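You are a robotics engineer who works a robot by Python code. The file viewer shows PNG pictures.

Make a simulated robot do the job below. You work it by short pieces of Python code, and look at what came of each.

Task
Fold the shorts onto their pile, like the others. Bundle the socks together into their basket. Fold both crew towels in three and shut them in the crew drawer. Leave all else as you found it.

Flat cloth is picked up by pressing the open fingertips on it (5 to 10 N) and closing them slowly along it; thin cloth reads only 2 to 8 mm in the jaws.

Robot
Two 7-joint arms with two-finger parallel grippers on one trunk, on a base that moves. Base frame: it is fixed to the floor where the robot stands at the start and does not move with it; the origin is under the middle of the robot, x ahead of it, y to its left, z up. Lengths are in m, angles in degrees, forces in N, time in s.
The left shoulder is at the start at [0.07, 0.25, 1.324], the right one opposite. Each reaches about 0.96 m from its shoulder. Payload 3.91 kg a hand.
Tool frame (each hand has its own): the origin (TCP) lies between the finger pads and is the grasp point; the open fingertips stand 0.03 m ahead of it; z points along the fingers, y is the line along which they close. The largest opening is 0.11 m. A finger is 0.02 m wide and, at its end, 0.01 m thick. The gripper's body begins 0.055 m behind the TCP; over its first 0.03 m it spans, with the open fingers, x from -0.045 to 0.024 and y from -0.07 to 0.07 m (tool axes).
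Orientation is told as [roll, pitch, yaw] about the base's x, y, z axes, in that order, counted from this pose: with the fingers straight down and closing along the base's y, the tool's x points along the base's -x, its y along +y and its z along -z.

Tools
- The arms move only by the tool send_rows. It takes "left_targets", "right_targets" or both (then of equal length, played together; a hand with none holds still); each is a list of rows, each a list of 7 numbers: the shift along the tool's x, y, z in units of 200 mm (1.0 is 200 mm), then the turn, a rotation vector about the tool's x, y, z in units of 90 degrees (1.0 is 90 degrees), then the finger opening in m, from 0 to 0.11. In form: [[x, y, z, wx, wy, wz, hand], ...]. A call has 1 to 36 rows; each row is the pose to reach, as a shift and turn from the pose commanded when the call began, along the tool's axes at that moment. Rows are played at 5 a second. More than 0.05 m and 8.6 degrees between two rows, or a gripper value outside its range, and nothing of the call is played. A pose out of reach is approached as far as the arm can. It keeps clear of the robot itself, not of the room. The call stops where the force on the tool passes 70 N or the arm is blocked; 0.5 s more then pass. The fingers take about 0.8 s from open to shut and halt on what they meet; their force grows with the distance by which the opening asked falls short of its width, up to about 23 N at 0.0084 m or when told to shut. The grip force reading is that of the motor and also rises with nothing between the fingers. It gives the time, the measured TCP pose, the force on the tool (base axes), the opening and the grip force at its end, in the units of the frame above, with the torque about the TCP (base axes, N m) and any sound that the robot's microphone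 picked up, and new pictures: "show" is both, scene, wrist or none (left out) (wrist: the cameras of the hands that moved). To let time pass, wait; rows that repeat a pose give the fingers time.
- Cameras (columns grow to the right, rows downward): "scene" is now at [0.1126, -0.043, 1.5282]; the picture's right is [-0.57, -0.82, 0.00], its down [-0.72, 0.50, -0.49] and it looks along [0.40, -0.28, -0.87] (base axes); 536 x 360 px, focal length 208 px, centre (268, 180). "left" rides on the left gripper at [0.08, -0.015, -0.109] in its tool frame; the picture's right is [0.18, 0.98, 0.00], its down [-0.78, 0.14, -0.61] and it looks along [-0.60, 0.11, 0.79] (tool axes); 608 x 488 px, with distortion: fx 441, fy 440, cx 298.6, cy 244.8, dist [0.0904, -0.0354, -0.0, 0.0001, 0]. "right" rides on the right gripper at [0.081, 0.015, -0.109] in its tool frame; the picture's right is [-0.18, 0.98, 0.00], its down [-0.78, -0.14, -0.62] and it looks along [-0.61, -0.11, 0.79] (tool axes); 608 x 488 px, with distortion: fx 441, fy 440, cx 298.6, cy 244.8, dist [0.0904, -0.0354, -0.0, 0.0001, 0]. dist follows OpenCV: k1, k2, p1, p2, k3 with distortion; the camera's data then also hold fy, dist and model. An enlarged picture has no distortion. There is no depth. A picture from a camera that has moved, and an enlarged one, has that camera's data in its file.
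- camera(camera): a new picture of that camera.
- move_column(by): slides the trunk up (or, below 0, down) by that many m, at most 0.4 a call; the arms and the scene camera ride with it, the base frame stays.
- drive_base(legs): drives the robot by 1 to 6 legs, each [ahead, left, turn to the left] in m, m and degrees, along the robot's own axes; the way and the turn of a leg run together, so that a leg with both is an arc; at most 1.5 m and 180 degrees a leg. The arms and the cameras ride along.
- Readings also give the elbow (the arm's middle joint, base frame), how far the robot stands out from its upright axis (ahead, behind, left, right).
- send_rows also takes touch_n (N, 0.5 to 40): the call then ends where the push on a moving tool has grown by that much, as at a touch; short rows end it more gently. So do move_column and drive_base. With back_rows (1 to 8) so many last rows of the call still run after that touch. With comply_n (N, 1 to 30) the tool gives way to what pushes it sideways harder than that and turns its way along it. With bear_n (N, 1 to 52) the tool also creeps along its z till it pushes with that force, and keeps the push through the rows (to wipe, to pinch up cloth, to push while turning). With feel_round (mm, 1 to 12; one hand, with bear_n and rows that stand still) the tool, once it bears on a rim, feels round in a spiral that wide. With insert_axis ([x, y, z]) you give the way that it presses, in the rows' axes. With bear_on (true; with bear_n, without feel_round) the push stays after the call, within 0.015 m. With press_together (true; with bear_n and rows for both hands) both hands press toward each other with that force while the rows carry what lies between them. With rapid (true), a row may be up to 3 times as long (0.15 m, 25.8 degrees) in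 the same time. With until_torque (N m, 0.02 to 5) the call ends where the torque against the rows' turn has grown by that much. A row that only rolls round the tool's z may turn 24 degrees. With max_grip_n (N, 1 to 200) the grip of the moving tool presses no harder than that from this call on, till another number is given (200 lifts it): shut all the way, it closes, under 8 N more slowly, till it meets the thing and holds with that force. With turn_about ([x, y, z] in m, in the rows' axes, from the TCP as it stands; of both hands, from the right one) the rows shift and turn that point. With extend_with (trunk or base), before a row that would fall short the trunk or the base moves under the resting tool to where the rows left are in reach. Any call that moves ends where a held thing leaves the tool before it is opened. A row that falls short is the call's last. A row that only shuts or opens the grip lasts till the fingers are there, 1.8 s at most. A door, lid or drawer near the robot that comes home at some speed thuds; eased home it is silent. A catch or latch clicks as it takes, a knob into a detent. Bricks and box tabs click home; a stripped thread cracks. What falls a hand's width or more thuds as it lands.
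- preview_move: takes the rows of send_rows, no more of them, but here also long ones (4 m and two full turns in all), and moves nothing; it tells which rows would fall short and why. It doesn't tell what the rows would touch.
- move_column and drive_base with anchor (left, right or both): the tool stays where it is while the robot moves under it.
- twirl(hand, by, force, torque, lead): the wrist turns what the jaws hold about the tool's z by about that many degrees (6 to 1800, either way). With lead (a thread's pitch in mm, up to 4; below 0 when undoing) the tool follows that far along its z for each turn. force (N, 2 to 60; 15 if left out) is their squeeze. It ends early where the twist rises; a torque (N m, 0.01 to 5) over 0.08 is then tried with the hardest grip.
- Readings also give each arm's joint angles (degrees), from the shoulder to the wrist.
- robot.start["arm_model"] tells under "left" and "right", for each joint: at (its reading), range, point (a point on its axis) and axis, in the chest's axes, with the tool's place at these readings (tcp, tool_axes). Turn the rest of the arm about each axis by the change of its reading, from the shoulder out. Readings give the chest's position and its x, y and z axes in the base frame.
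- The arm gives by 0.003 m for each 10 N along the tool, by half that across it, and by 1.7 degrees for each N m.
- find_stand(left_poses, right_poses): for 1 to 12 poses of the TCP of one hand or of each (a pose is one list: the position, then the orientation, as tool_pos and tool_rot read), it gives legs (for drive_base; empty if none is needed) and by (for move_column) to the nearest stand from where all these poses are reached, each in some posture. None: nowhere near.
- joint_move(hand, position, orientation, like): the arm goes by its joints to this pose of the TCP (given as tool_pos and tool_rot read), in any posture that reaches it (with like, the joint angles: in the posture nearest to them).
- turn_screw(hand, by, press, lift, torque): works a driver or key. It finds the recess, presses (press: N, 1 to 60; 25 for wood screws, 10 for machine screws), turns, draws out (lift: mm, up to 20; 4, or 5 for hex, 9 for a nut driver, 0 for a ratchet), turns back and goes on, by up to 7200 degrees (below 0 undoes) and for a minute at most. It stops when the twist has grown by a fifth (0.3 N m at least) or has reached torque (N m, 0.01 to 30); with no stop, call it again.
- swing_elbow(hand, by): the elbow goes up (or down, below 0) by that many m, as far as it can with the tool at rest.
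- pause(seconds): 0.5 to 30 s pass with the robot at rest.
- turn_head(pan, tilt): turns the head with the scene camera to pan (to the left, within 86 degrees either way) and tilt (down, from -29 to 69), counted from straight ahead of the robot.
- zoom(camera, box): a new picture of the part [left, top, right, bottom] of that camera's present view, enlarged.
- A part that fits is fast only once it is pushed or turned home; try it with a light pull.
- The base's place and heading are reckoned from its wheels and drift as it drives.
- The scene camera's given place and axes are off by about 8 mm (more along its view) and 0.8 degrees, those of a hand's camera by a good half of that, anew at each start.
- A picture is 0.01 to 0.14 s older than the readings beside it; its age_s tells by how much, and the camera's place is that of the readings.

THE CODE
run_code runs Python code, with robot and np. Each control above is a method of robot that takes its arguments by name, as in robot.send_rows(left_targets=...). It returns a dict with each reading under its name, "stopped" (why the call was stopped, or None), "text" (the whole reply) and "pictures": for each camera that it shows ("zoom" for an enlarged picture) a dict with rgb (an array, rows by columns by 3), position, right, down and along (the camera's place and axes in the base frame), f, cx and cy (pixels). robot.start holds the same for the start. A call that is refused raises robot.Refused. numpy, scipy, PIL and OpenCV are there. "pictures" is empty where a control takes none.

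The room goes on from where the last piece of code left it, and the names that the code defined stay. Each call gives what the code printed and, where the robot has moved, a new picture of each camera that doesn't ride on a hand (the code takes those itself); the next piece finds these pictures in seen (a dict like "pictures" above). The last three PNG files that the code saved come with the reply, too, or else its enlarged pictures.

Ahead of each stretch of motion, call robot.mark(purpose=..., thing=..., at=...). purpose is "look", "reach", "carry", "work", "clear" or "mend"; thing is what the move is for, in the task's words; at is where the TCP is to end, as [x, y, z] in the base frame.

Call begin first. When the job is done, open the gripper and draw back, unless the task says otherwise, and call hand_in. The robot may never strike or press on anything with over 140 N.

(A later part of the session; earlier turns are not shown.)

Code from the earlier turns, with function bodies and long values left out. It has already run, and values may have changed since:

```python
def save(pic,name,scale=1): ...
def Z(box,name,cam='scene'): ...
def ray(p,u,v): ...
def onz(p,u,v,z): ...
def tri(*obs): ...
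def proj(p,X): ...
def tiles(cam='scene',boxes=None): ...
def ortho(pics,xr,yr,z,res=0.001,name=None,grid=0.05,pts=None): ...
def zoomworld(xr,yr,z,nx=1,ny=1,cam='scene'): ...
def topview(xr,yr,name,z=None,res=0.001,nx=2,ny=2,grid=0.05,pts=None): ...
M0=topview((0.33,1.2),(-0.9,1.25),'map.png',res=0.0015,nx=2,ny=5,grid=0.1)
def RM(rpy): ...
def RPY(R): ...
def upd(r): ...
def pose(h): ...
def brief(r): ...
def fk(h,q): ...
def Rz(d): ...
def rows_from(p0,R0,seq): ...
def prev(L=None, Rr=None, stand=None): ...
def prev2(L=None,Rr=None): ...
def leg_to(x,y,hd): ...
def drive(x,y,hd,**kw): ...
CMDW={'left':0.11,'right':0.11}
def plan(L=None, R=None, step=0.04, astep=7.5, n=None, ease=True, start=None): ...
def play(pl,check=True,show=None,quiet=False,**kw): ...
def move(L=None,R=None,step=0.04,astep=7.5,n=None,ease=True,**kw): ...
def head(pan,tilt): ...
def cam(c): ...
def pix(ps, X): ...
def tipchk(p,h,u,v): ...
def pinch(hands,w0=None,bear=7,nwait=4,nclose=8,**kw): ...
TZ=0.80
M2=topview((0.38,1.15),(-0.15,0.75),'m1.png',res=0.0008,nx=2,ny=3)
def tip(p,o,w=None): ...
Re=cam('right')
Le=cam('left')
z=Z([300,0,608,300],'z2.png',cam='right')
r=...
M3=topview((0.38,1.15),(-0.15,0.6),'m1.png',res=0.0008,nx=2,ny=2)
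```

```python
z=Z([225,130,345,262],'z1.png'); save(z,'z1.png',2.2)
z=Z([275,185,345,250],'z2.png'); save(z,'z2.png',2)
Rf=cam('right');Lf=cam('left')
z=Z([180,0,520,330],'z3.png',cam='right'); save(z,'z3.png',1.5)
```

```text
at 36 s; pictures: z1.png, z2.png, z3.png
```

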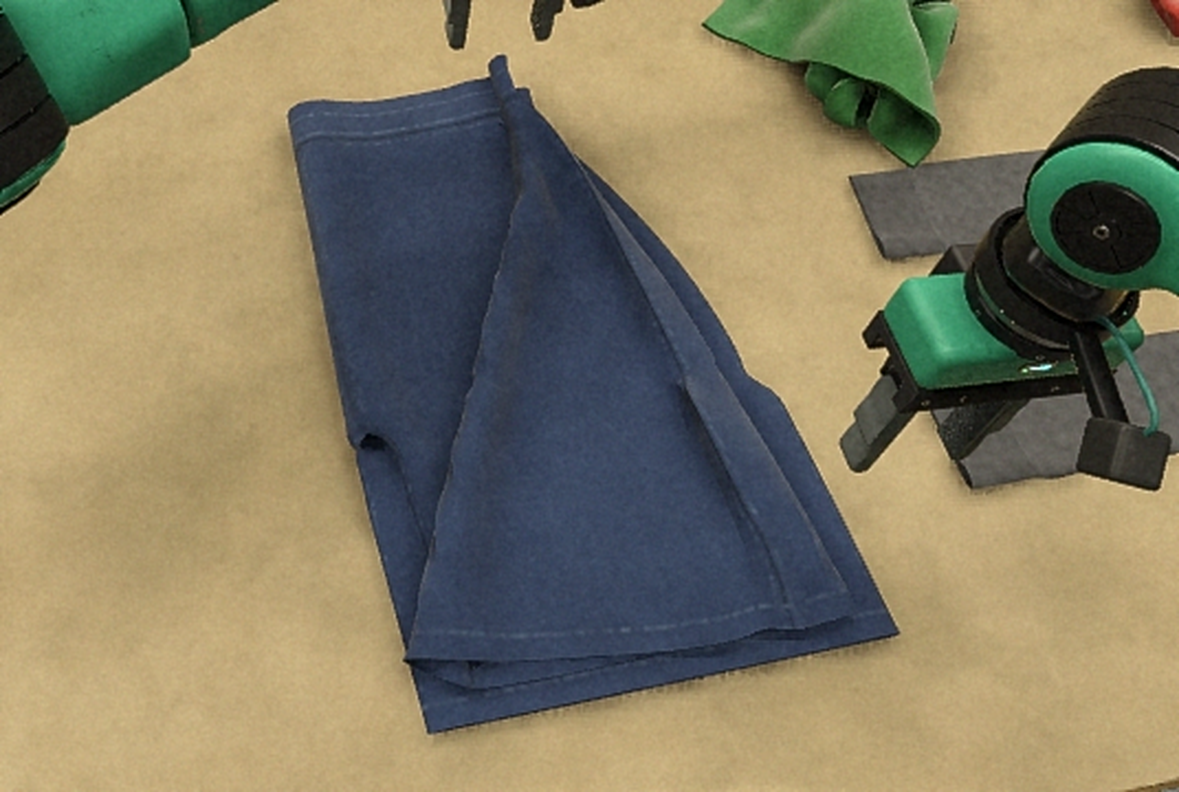

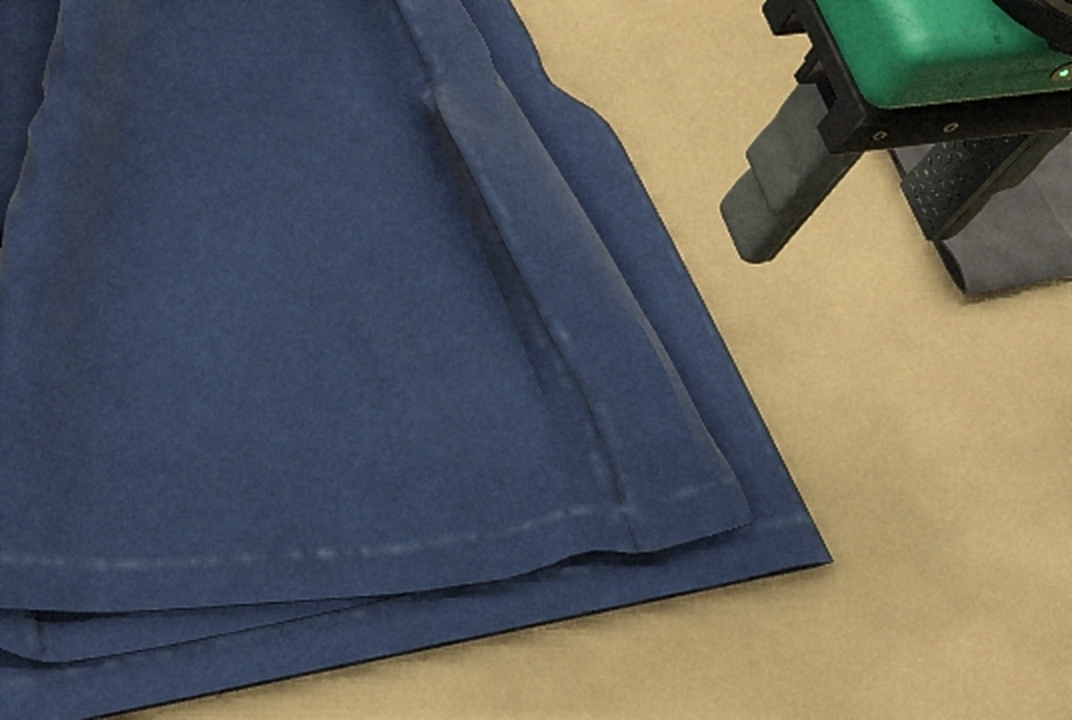

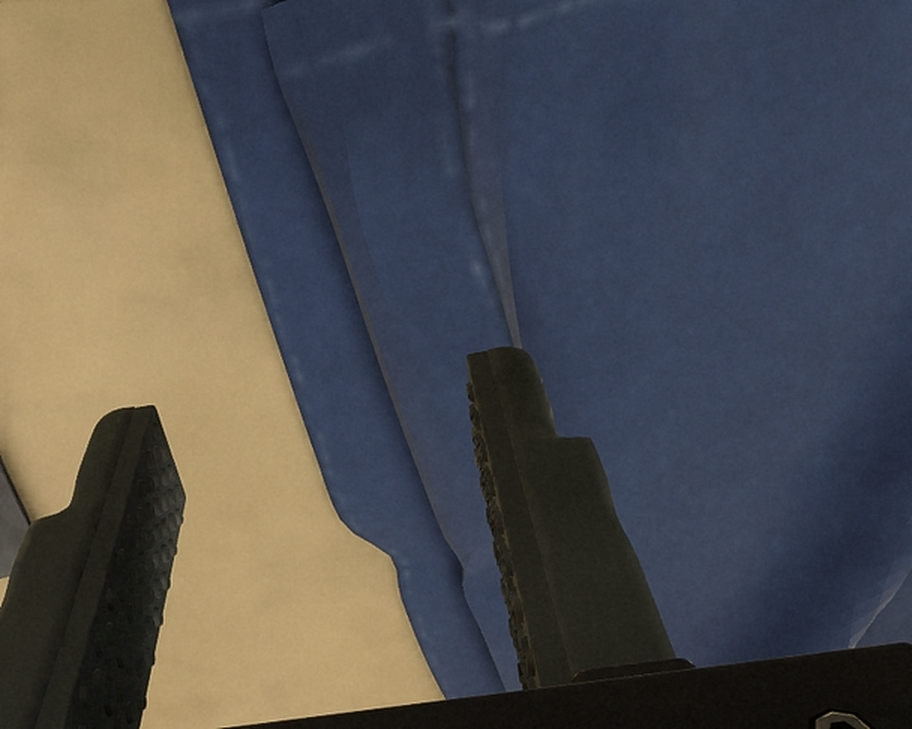

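```python
robot.mark(purpose='mend',thing='shorts',at=[0.625,0.03,0.84])
r=move(R=[tip([0.615,0.02,0.87],[0,0,6],0.04),tip([0.625,0.029,0.835],[0,0,6],0.04)],step=0.025)
Rg=cam('right'); save(Rg,'r.png',1.5)
```

```text
t 37.9 stopped: None
  left [0.9261, 0.1081, 0.9396] [4.9, -8.9, 0.0] F [0.7, -0.2, 0.0] w 0.0497 g 0.1 el [0.7009, 0.4112, 1.144] q [60.5, 18.8, -60.8, 57.8, 46.5, -89.5, 62.1]
  right [0.6251, 0.0287, 0.8648] [-0.1, 0.0, 5.9] F [-0.1, -0.1, 0.1] w 0.0413 g 0.2 el [0.3391, -0.2009, 1.119] q [57.9, 17.2, -87.4, 87.7, 59.2, -82.0, 36.2]
  # right joints allow a turn about the tool's z of: [170.0, -210.0]
at 38 s; pictures: scene, r.png
```

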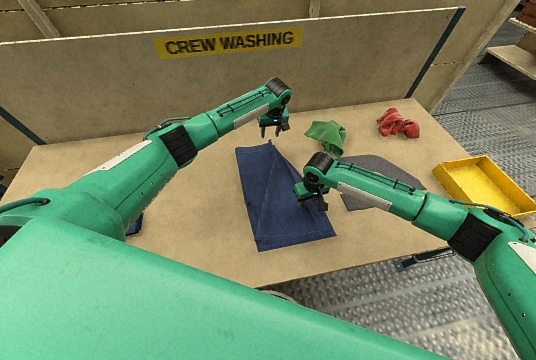

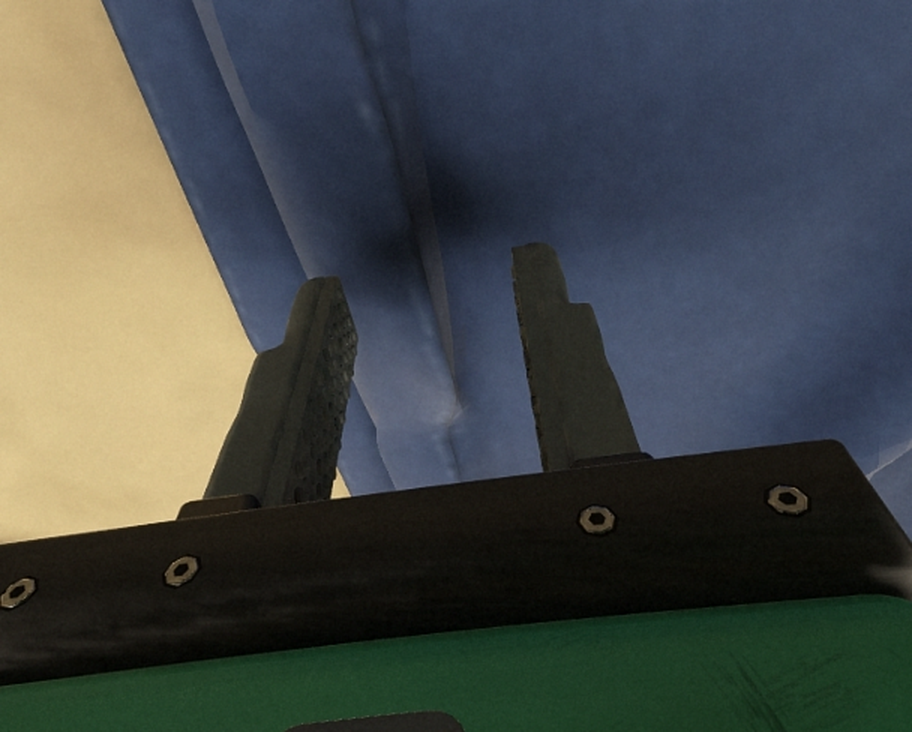

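```python
def grip(L=None,R=None,n=5,quiet=False,**kw):
    a={}
    for h,w in(('left',L),('right',R)):
        if w is None: continue
        a[h+'_targets']=[[0,0,0,0,0,0,float(x)] for x in np.linspace(CMDW[h],w,n+1)[1:]]; CMDW[h]=w
    r=upd(robot.send_rows(**a,**kw))
    if not quiet: brief(r)
    return r
r=move(R=[tip([0.625,0.03,0.804],[0,0,6],0.04)],step=0.012,touch_n=1.5)
r=grip(R=0,n=4)
save(cam('right'),'r.png',1.5)
```

```text
t 39.8 stopped: None
  left [0.926, 0.1081, 0.9396] [4.9, -9.0, 0.0] F [0.4, 0.0, 0.1] w 0.0497 g 0.1 el [0.7009, 0.4112, 1.144] q [60.5, 18.8, -60.8, 57.8, 46.5, -89.5, 62.1]
  right [0.6251, 0.0299, 0.8344] [-0.1, 0.1, 6.0] F [0.1, 0.1, 1.1] w 0.0385 g 0.5 el [0.3382, -0.193, 1.109] q [56.4, 16.2, -89.1, 84.3, 58.1, -78.9, 35.3]
  # right joints allow a turn about the tool's z of: [170.0, -210.0]
t 46.2 stopped: None
  left [0.926, 0.108, 0.9396] [4.9, -8.9, 0.0] F [0.6, -0.1, 0.2] w 0.0497 g 0.1 el [0.7009, 0.4112, 1.144] q [60.5, 18.8, -60.8, 57.8, 46.5, -89.5, 62.1]
  right [0.6251, 0.0298, 0.8346] [-0.2, -0.2, 6.0] F [-0.1, -0.3, 0.9] w 0.0024 g 7.0 el [0.3382, -0.193, 1.109] q [56.4, 16.3, -89.1, 84.6, 57.8, -78.8, 35.5]
  # right joints allow a turn about the tool's z of: [170.0, -210.0]
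at 46 s; pictures: scene, r.png
```

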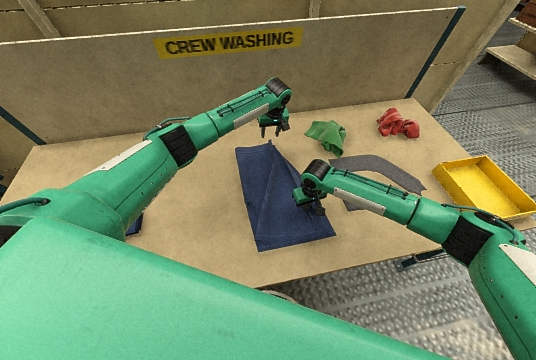

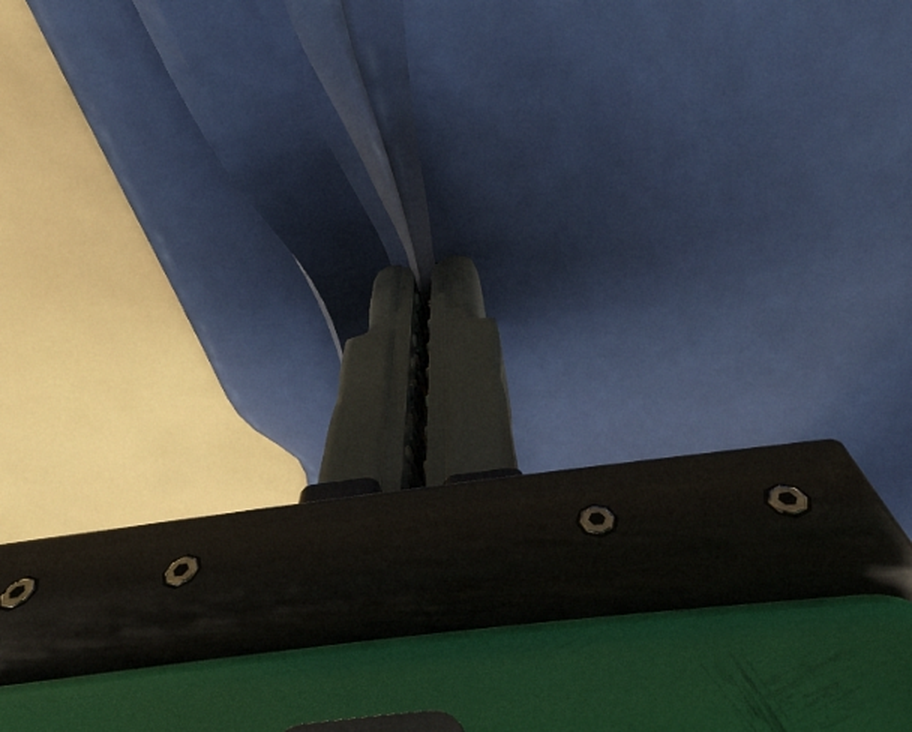

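```python
robot.mark(purpose='mend',thing='shorts',at=[0.617,-0.055,0.84])
r=move(R=[tip([0.623,0.01,0.83],[12,0,6],0),tip([0.617,-0.036,0.822],[32,0,4],0)],step=0.012,astep=5)
save(cam('right'),'r.png',1.5);M3=topview((0.38,1.15),(-0.15,0.6),'m1.png',res=0.0008,nx=2,ny=2)
```

```text
t 48.7 stopped: None
  left [0.9259, 0.1078, 0.9397] [4.9, -9.0, 0.0] F [0.7, -0.2, 0.2] w 0.0497 g 0.0 el [0.7009, 0.4119, 1.1439] q [60.5, 18.8, -60.8, 57.8, 46.5, -89.5, 62.1]
  right [0.6178, -0.0518, 0.8473] [32.2, 0.0, 4.1] F [0.0, 0.2, -0.4] w 0.0024 g 7.0 el [0.2698, -0.2331, 1.0938] q [50.2, 26.5, -72.6, 74.4, 89.3, -74.1, 3.9]
  # right joints allow a turn about the tool's z of: [170.0, -170.0]
at 49 s; pictures: scene, r.png, m1.png
```

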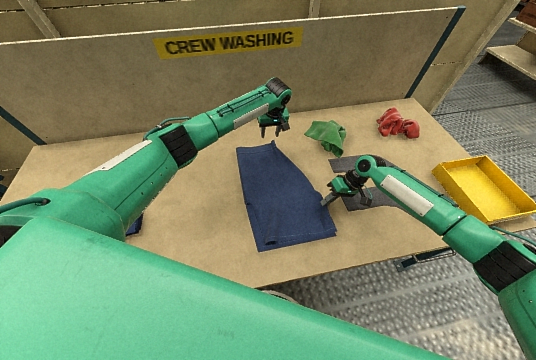

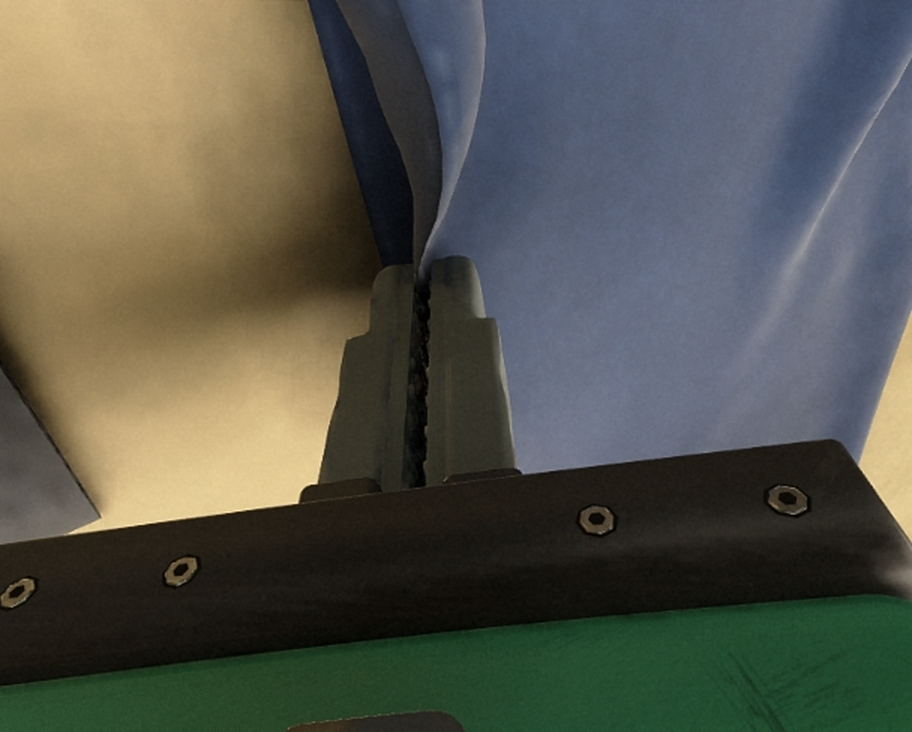

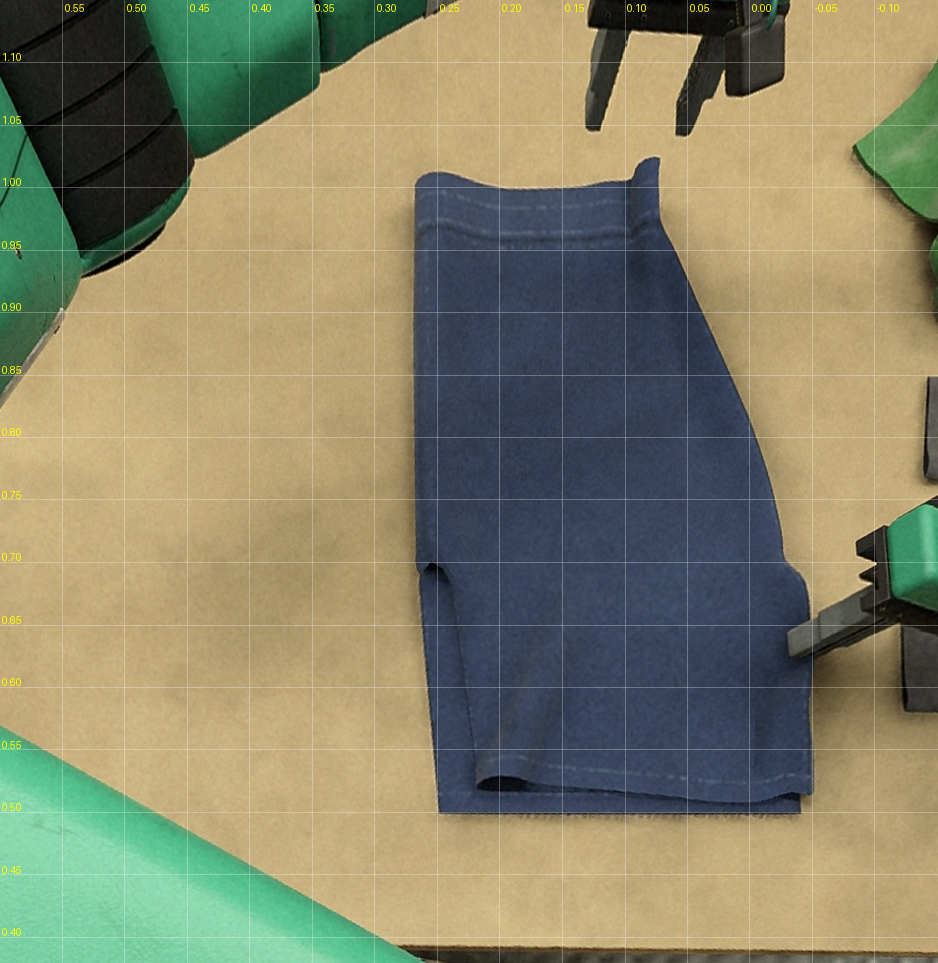

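```python
robot.mark(purpose='clear',thing='shorts',at=[0.73,0.02,0.93])
r=move(R=[tip([0.616,-0.04,0.814],[34,0,4],0),tip([0.616,-0.046,0.822],[34,0,4],0.03),tip([0.62,-0.06,0.86],[22,0,10],0.05)],step=0.015,quiet=True)
robot.mark(purpose='reach',thing='shorts',at=[0.73,0.022,0.90])
r=move(L=[tip([0.85,0.2,0.92],[0,0,45],0.07),tip([0.73,0.228,0.87],[0,0,90],0.08)],R=[tip([0.68,-0.03,0.90],[5,0,50],0.07),tip([0.73,0.022,0.87],[0,0,90],0.08)])
save(cam('left'),'l.png');save(cam('right'),'r.png');M4=topview((0.38,1.15),(-0.15,0.6),'m1.png',res=0.0008,nx=2,ny=2)
print('pile top far waist corner',tri(pix(M0,[0.882,0.712,0.785]),pix(M2,[0.869,0.68,0.80])))
```

```text
t 54.5 stopped: None
  left [0.7303, 0.2282, 0.8996] [0.3, 0.0, 89.9] F [0.2, 0.3, 0.3] w 0.0808 g 0.0 el [0.601, 0.5712, 1.023] q [27.4, 32.0, -39.9, 103.5, 42.4, -103.1, 161.8]
  right [0.7307, 0.0227, 0.9006] [0.4, -0.3, 90.2] F [-0.1, -0.1, 0.3] w 0.0801 g 0.0 el [0.413, -0.155, 1.1731] q [68.0, 6.1, -90.9, 66.4, 71.3, -78.6, -57.7]
  # left joints allow a turn about the tool's z of: [350.0, -30.0]
  # right joints allow a turn about the tool's z of: [260.0, -110.0]
pile top far waist corner (array([0.84404746, 0.67280567, 0.82781069]), [0.0025, 0.0025])
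at 55 s; pictures: scene, l.png, r.png, m1.png
```

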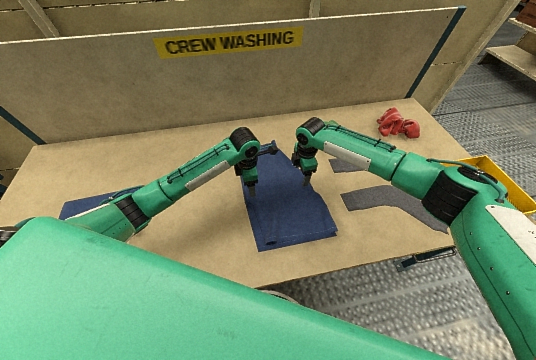

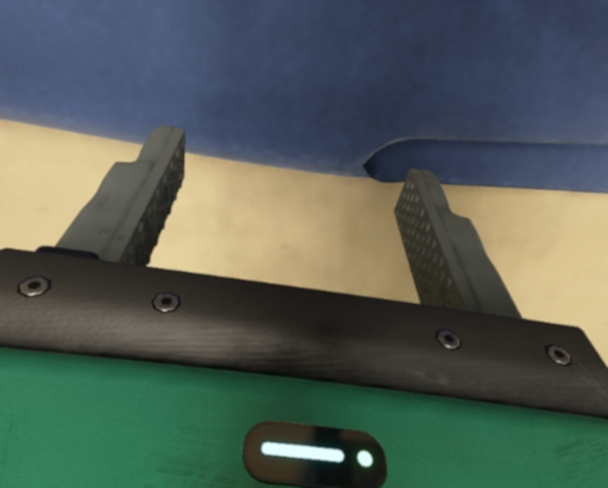

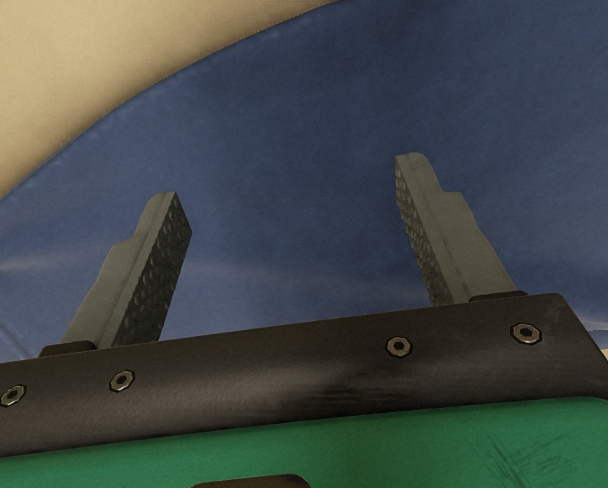

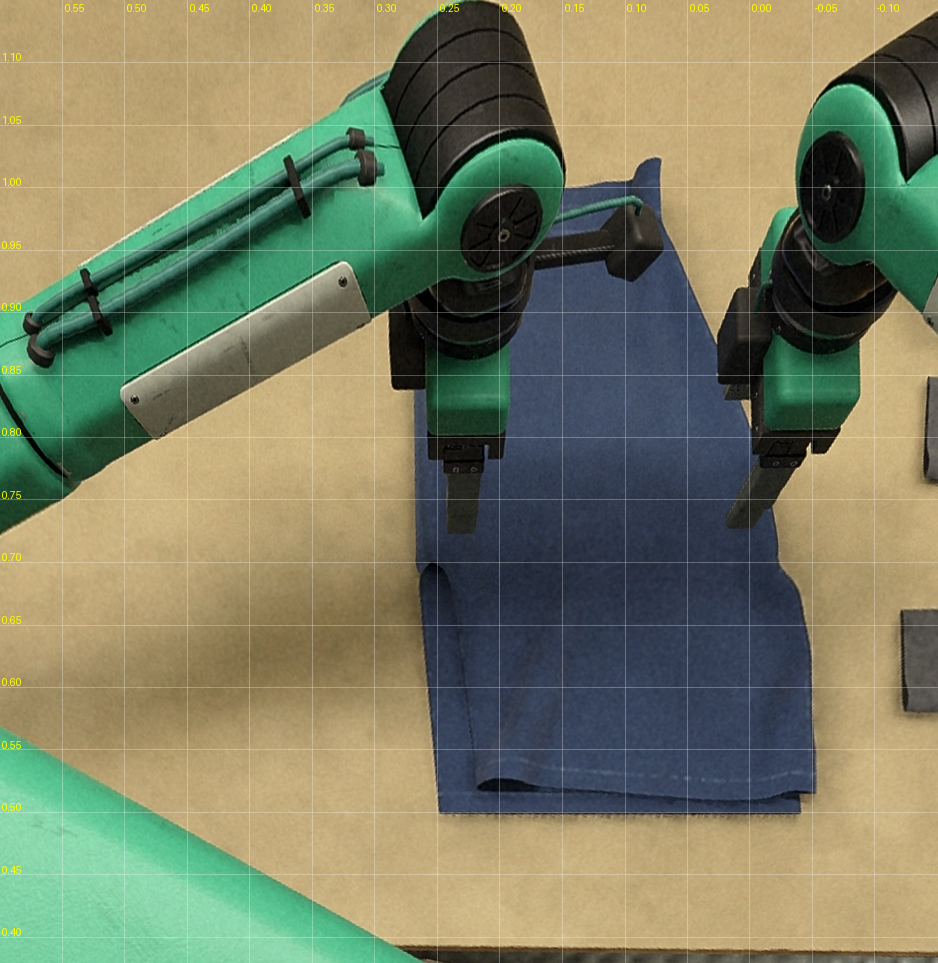

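```python
robot.mark(purpose='reach',thing='shorts',at=[0.728,0.224,0.834])
r=move(L=[tip([0.728,0.224,0.812],[0,0,90],0.08)],R=[tip([0.728,0.022,0.809],[0,0,90],0.08)],step=0.02,quiet=True)
r=pinch(['left','right'],bear=9,nwait=6,nclose=6)
save(cam('left'),'l.png');save(cam('right'),'r.png');z=Z([225,130,345,262],'z1.png'); save(z,'z1.png',2.2)
```

```text
t 61.1 stopped: None
  left [0.7274, 0.2225, 0.833] [-0.3, 0.3, 89.9] F [-0.4, -0.6, 8.7] w 0.0123 g 21.6 el [0.5832, 0.5669, 1.0081] q [24.5, 30.1, -42.5, 96.5, 37.9, -94.4, 159.5]
  right [0.7276, 0.0228, 0.8332] [-0.2, 0.1, 90.1] F [-1.5, 0.7, 9.2] w 0.0109 g 22.8 el [0.4091, -0.1319, 1.14] q [62.8, 3.5, -92.3, 58.8, 67.8, -72.8, -60.7]
  # left joints allow a turn about the tool's z of: [360.0, -50.0]
  # right joints allow a turn about the tool's z of: [260.0, -110.0]
at 61 s; pictures: scene, l.png, r.png, z1.png
```

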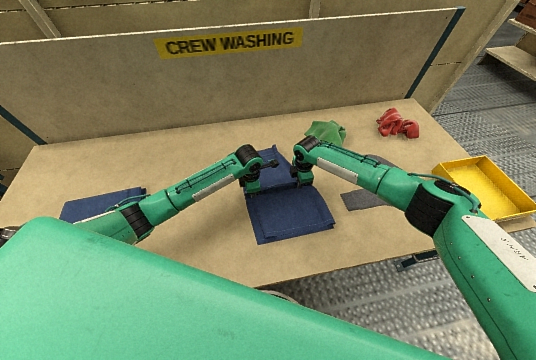

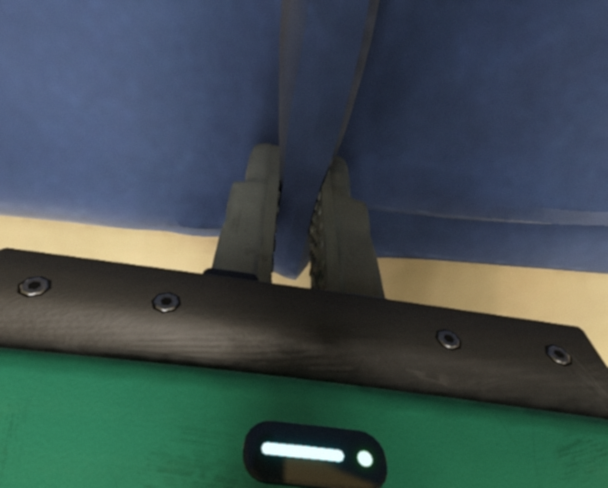

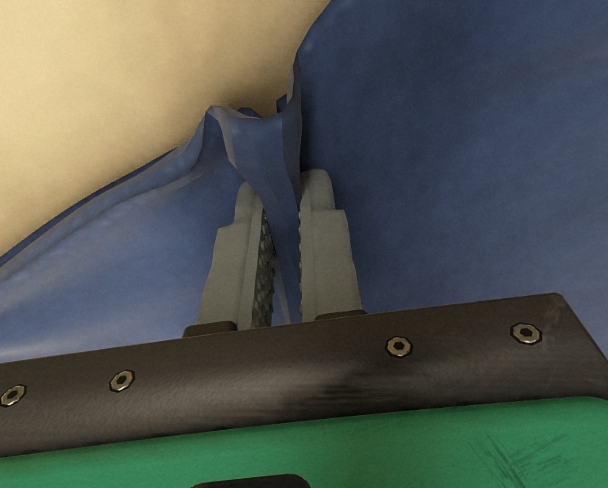

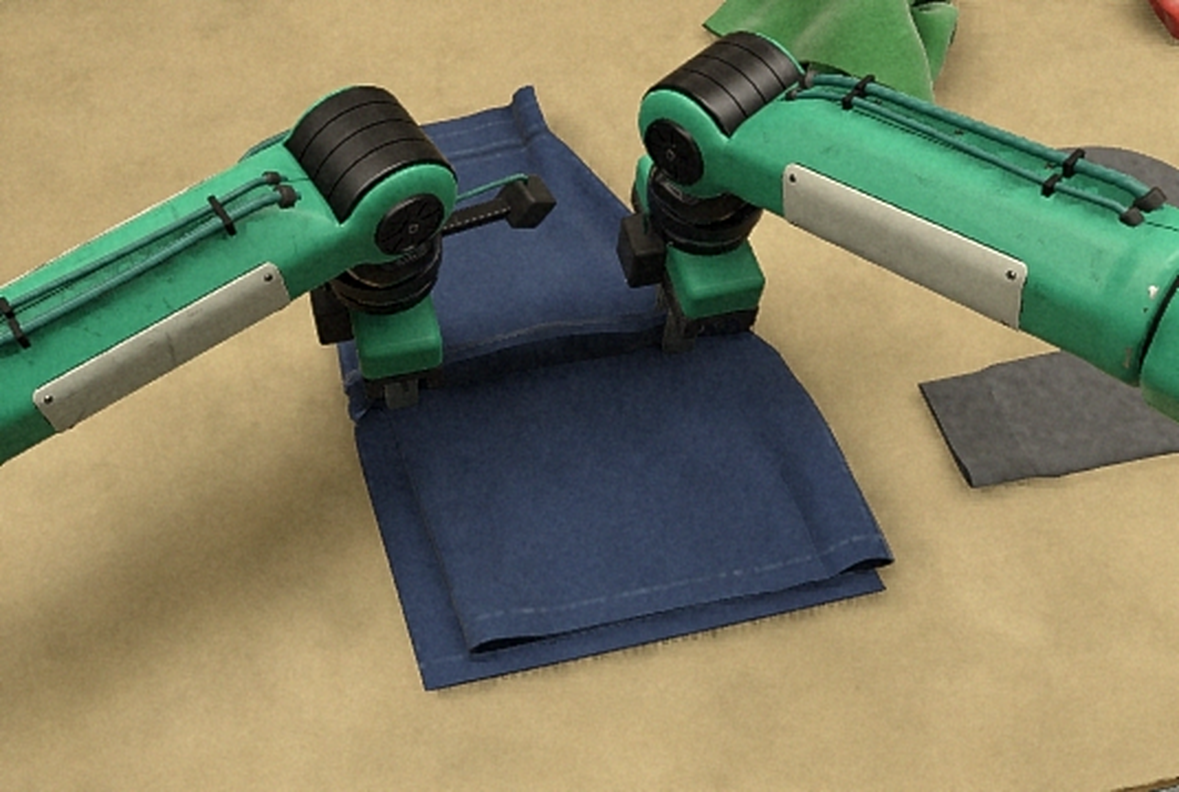

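```python
robot.mark(purpose='work',thing='shorts',at=[0.728,0.224,0.93])
r=move(L=[tip([0.728,0.225,0.90],[0,0,90],0)],R=[tip([0.728,0.021,0.90],[0,0,90],0)],step=0.02)
save(cam('left'),'l.png');save(cam('right'),'r.png');z=Z([225,130,345,262],'z1.png'); save(z,'z1.png',2.2)
```

```text
t 63.0 stopped: None
  left [0.7285, 0.225, 0.9256] [-0.1, -0.1, 90.0] F [0.7, -1.8, -1.1] w 0.0109 g 18.5 el [0.607, 0.5661, 1.026] q [28.8, 31.7, -39.1, 105.9, 43.3, -106.5, 163.2]
  right [0.7282, 0.0207, 0.9256] [-0.2, 0.0, 90.1] F [0.1, 2.1, -0.5] w 0.0105 g 22.8 el [0.409, -0.165, 1.1791] q [68.8, 7.6, -88.6, 70.0, 70.3, -81.3, -56.3]
  # left joints allow a turn about the tool's z of: [350.0, -20.0]
  # right joints allow a turn about the tool's z of: [260.0, -110.0]
at 63 s; pictures: scene, l.png, r.png, z1.png
```

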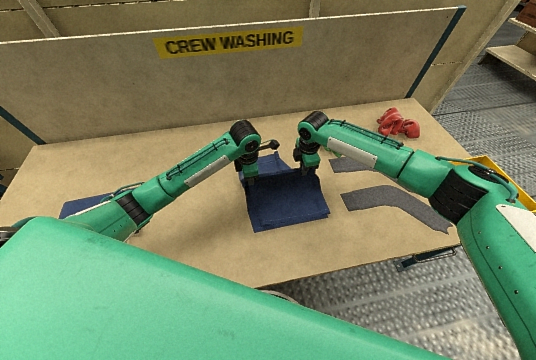

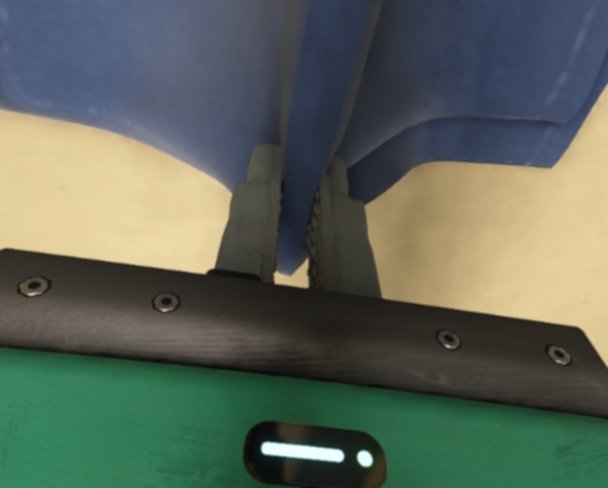

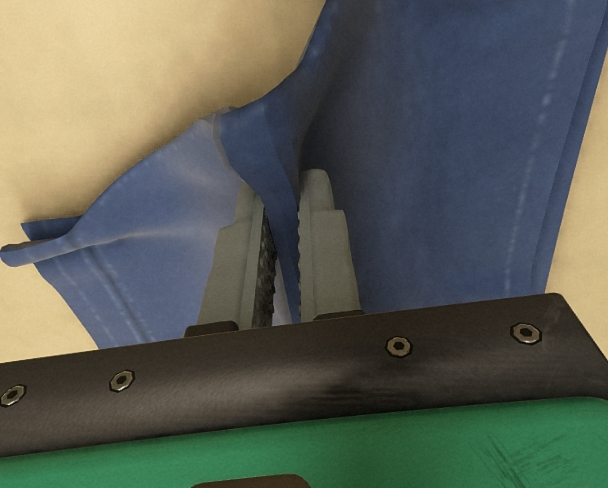

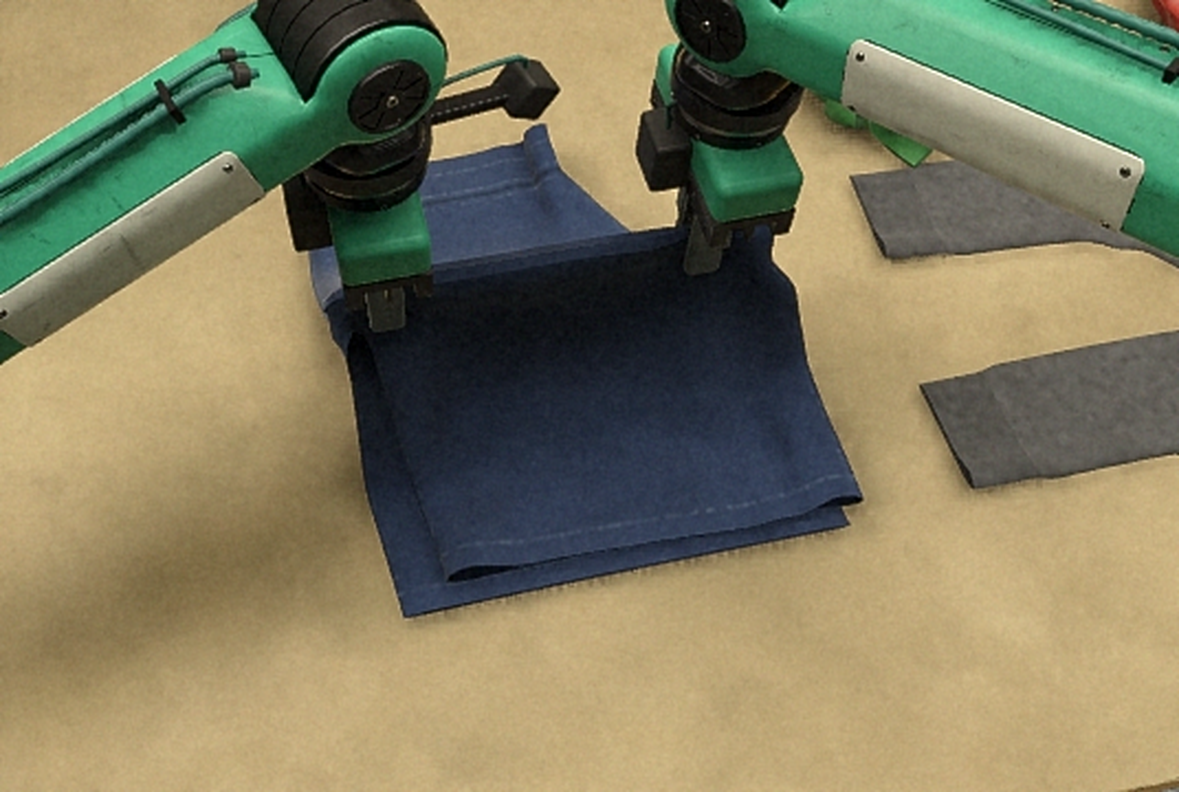

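```python
def T2(p,o,w,st): 
    a=tip(p,o,w); return (a[0],a[1],w,st)
def pair(c,z,yaw,roll=0,d=0.2005):
    # c: centre xy; yaw: hand yaw; left hand lies along Rz(yaw)*(+x)
    u=Rz(yaw)@np.array([1,0,0.]); C=np.array([c[0],c[1],z])
    o=[roll,0,yaw]
    return (C+u*d/2,o),(C-u*d/2,o)
def tryst(st,rollf=-40):
    seq=[((0.72,0.123),1.0,90,0,None),((0.70,0.08),1.075,70,0,None),((0.69,0.62),1.075,30,0,st),((0.69,0.62),1.075,2,0,st),((0.687,0.76),0.955,2,rollf/2,st),((0.685,0.905),0.85,2,rollf,st),((0.685,0.95),0.90,2,rollf,st)]
    L=[];Rr=[]
    for c,z,yw,ro,s in seq:
        a,b=pair(c,z,yw,ro); L.append(T2(*a,0,s)); Rr.append(T2(*b,0,s))
    return prev2(L,Rr)
for st in [(0.06,1.0,-30,0),(0.08,0.95,-30,0),(0.08,0.95,-15,0),(0.1,0.9,-15,0),(0.1,0.9,0,0),(0.06,1.0,-15,0),(0.1,0.85,-10,0)]:
    print(st,tryst(st)[:420])
```

```text
(0.06, 1.0, -30, 0) left hand would fall short: row 4 (row 4: the arm is stretched; short by 0.012 m and 6.0 degrees; another posture of the arm reaches the last pose; with extend_with the robot looks for a place from which the rows are in reach)
right hand would fall short: row 6, 7 (row 6: the arm would meet the robot's body; short by 0.039 m and 4.0 degrees; no clear posture reaches the last pose from here; it does with the base 0.07
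(0.08, 0.95, -30, 0) right hand would fall short: row 6, 7 (row 6: the arm would meet the robot's body; short by 0.065 m and 8.0 degrees; no clear posture reaches the last pose from here; it does with the base 0.0 m ahead and 0.1 to the left and the trunk moved by -0.15; with extend_with the robot looks for a place from which the rows are in reach)
(0.08, 0.95, -15, 0) left hand would fall short: row 4 (row 4: joint 2 at its end (1 is at the shoulder); short by 0.034 m and 19.0 degrees; another posture of the arm reaches the last pose; with extend_with the robot looks for a place from which the rows are in reach)
(0.1, 0.9, -15, 0) right hand would fall short: row 6, 7 (row 6: the arm would meet the robot's body; short by 0.009 m and 1.0 degrees; no clear posture reaches the last pose from here; it does with the base 0.071 m ahead and 0.071 to the left; it does with the tool turned by [17.0, -21.0, 14.0] degrees about the base axes; with extend_with the robot looks for a place from which the rows are in reach)
(0.1, 0.9, 0, 0) left hand would fall short: row 3, 4, 5 (row 3: joint 2 at its end (1 is at the shoulder); short by 0.023 m and 4.0 degrees; another posture of the arm reaches the last pose; with extend_with the robot looks for a place from which the rows are in reach)
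(0.06, 1.0, -15, 0) left hand would fall short: row 3, 4, 5 (row 3: joint 2 at its end (1 is at the shoulder); short by 0.04 m and 6.0 degrees; another posture of the arm reaches the last pose; with extend_with the robot looks for a place from which the rows are in reach)
(0.1, 0.85, -10, 0) right hand would fall short: row 6, 7 (row 6: the arm would meet the robot's body; short by 0.018 m and 2.0 degrees; no clear posture reaches the last pose from here; it does with the base 0.071 m ahead and 0.071 to the left; with extend_with the robot looks for a place from which the rows are in reach)
at 63 s; pictures: scene
```

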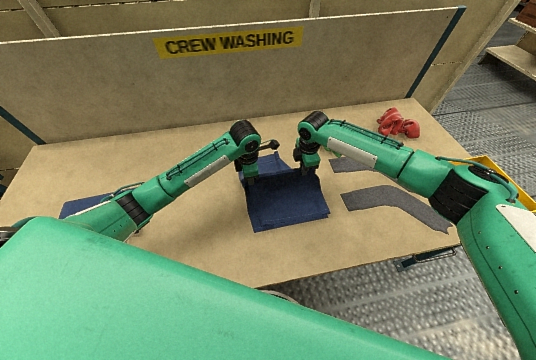

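```python
def tryst(st,rollf=-35,y0=0.63):
    seq=[((0.72,0.123),1.0,90,0,None),((0.70,0.08),1.07,70,0,None),((0.69,y0),1.07,30,0,st),((0.69,y0),1.07,2,0,st),((0.687,0.76),0.955,2,rollf/2,st),((0.685,0.905),0.85,2,rollf,st),((0.685,0.935),0.90,2,rollf*0.7,st)]
    L=[];Rr=[]
    for c,z,yw,ro,s in seq:
        a,b=pair(c,z,yw,ro); L.append(T2(*a,0,s)); Rr.append(T2(*b,0,s))
    return prev2(L,Rr)
for st in [(0.08,0.95,-22,0),(0.08,0.93,-20,0),(0.06,0.93,-20,0),(0.06,0.95,-24,0),(0.06,0.9,-17,0),(0.04,0.93,-22,0),(0.08,0.97,-25,0)]:
    print(st,tryst(st)[:330])
```

```text
(0.08, 0.95, -22, 0) every row is in reach
(0.08, 0.93, -20, 0) right hand would fall short: row 6 (row 6: the arm would meet the robot's body; short by 0.005 m and 0.0 degrees; the last pose is in reach with the trunk moved by -0.25 m; with extend_with the robot looks for a place from which the rows are in reach)
(0.06, 0.93, -20, 0) right hand would fall short: row 6, 7 (row 6: the arm would meet the robot's body; short by 0.013 m and 1.0 degrees; the last pose is in reach with the trunk moved by -0.3 m; with extend_with the robot looks for a place from which the rows are in reach)
(0.06, 0.95, -24, 0) right hand would fall short: row 6, 7 (row 6: the arm would meet the robot's body; short by 0.024 m and 2.0 degrees; the last pose is in reach with the trunk moved by -0.3 m; with extend_with the robot looks for a place from which the rows are in reach)
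(0.06, 0.9, -17, 0) right hand would fall short: row 6, 7 (row 6: the arm would meet the robot's body; short by 0.018 m and 2.0 degrees; the last pose is in reach with the trunk moved by -0.3 m; with extend_with the robot looks for a place from which the rows are in reach)
(0.04, 0.93, -22, 0) left hand would fall short: row 4 (row 4: joint 4 at its end (1 is at the shoulder); short by 0.009 m and 5.0 degrees; another posture of the arm reaches the last pose; with extend_with the robot looks for a place from which the rows are in reach)
right hand would fall short: row 6, 7 (row 6: the arm would meet the robot's body;
(0.08, 0.97, -25, 0) right hand would fall short: row 6 (row 6: the arm would meet the robot's body; short by 0.005 m and 0.0 degrees; the last pose is in reach with the trunk moved by -0.25 m; with extend_with the robot looks for a place from which the rows are in reach)
at 63 s; pictures: scene
```

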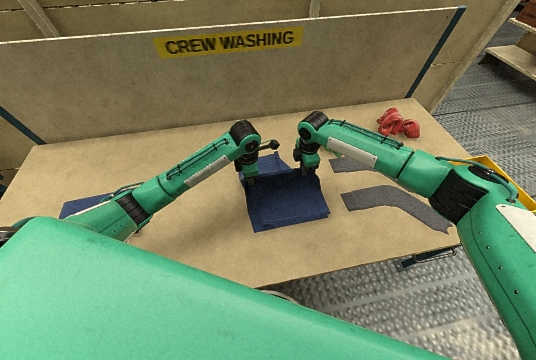

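```python
def pairpath(seq,d=0.2015):
    L=[];Rr=[]
    for c,z,yw,ro,w in seq:
        a,b=pair(c,z,yw,ro,d); L.append(tip(*a,w)); Rr.append(tip(*b,w))
    return L,Rr
robot.mark(purpose='carry',thing='shorts',at=[0.827,-0.118,1.10])
L,Rr=pairpath([((0.728,0.122),0.99,90,0,0),((0.728,0.11),1.05,86,0,0),((0.727,0.07),1.072,70,0,0),((0.727,0.02),1.075,50,0,0),((0.727,-0.03),1.075,30,0,0),((0.727,-0.075),1.075,10,0,0),((0.727,-0.105),1.075,-5,0,0)])
r=move(L=L,R=Rr,step=0.022,astep=4.5)
save(cam('left'),'l.png');save(cam('right'),'r.png');z=Z([250,80,420,230],'z1.png'); save(z,'z1.png',2.2)
```

```text
t 69.2 stopped: None
  left [0.8281, -0.1184, 1.1022] [0.6, 0.5, -4.9] F [-5.9, 0.9, -1.3] w 0.0109 g 18.1 el [0.637, 0.204, 1.2912] q [84.3, -11.7, -71.8, 22.1, 70.1, -92.4, 57.5]
  right [0.6267, -0.0994, 1.1056] [-0.1, 0.0, -5.5] F [6.2, -0.8, -0.9] w 0.007 g 14.5 el [0.309, -0.285, 1.2459] q [76.5, 30.6, -75.4, 97.3, 79.0, -98.9, 40.0]
  # left joints allow a turn about the tool's z of: [230.0, -110.0]
  # right joints allow a turn about the tool's z of: [130.0, -210.0]
at 70 s; pictures: scene, l.png, r.png, z1.png
```

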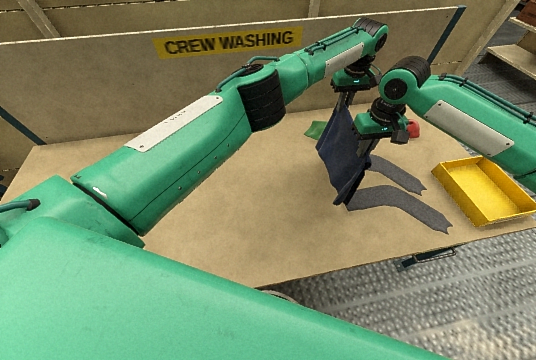

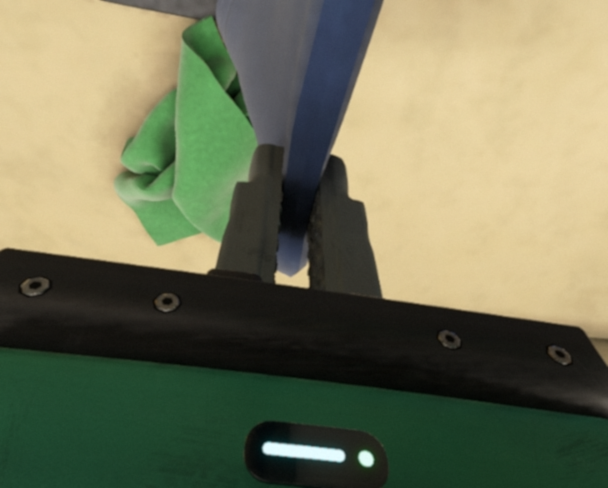

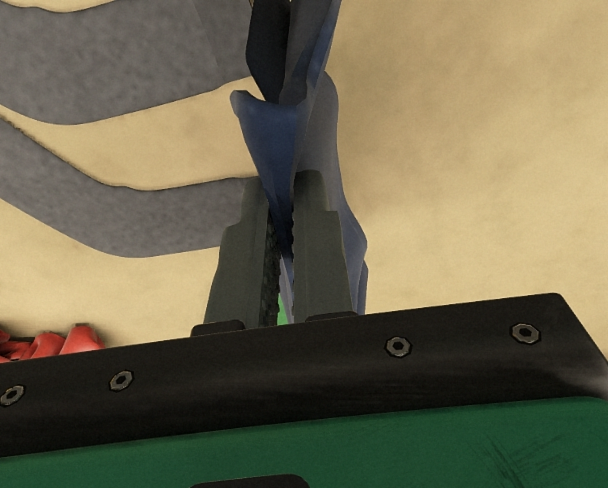

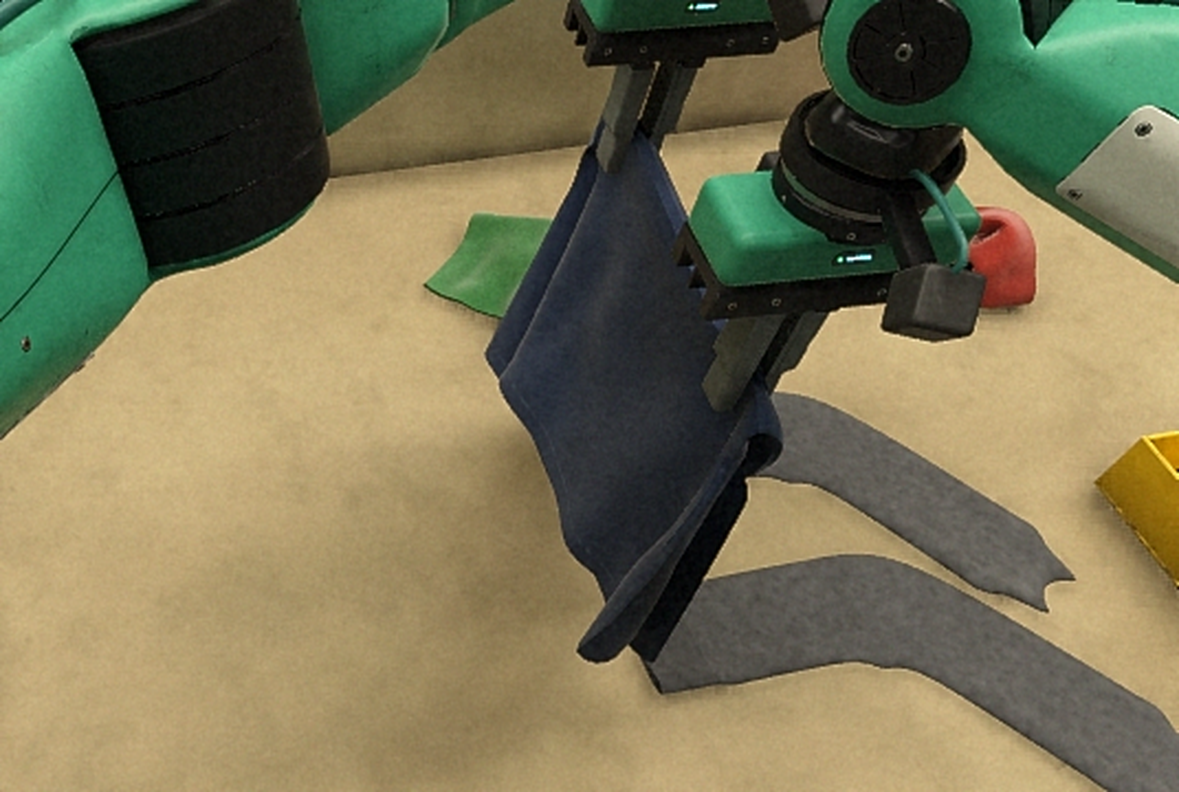

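```python
z=Z([315,135,385,220],'z1.png'); save(z,'z1.png',2.2)
z=Z([180,0,420,240],'z2.png',cam='right'); save(z,'z2.png',1.5)
```

```text
at 72 s; pictures: z1.png, z2.png
```

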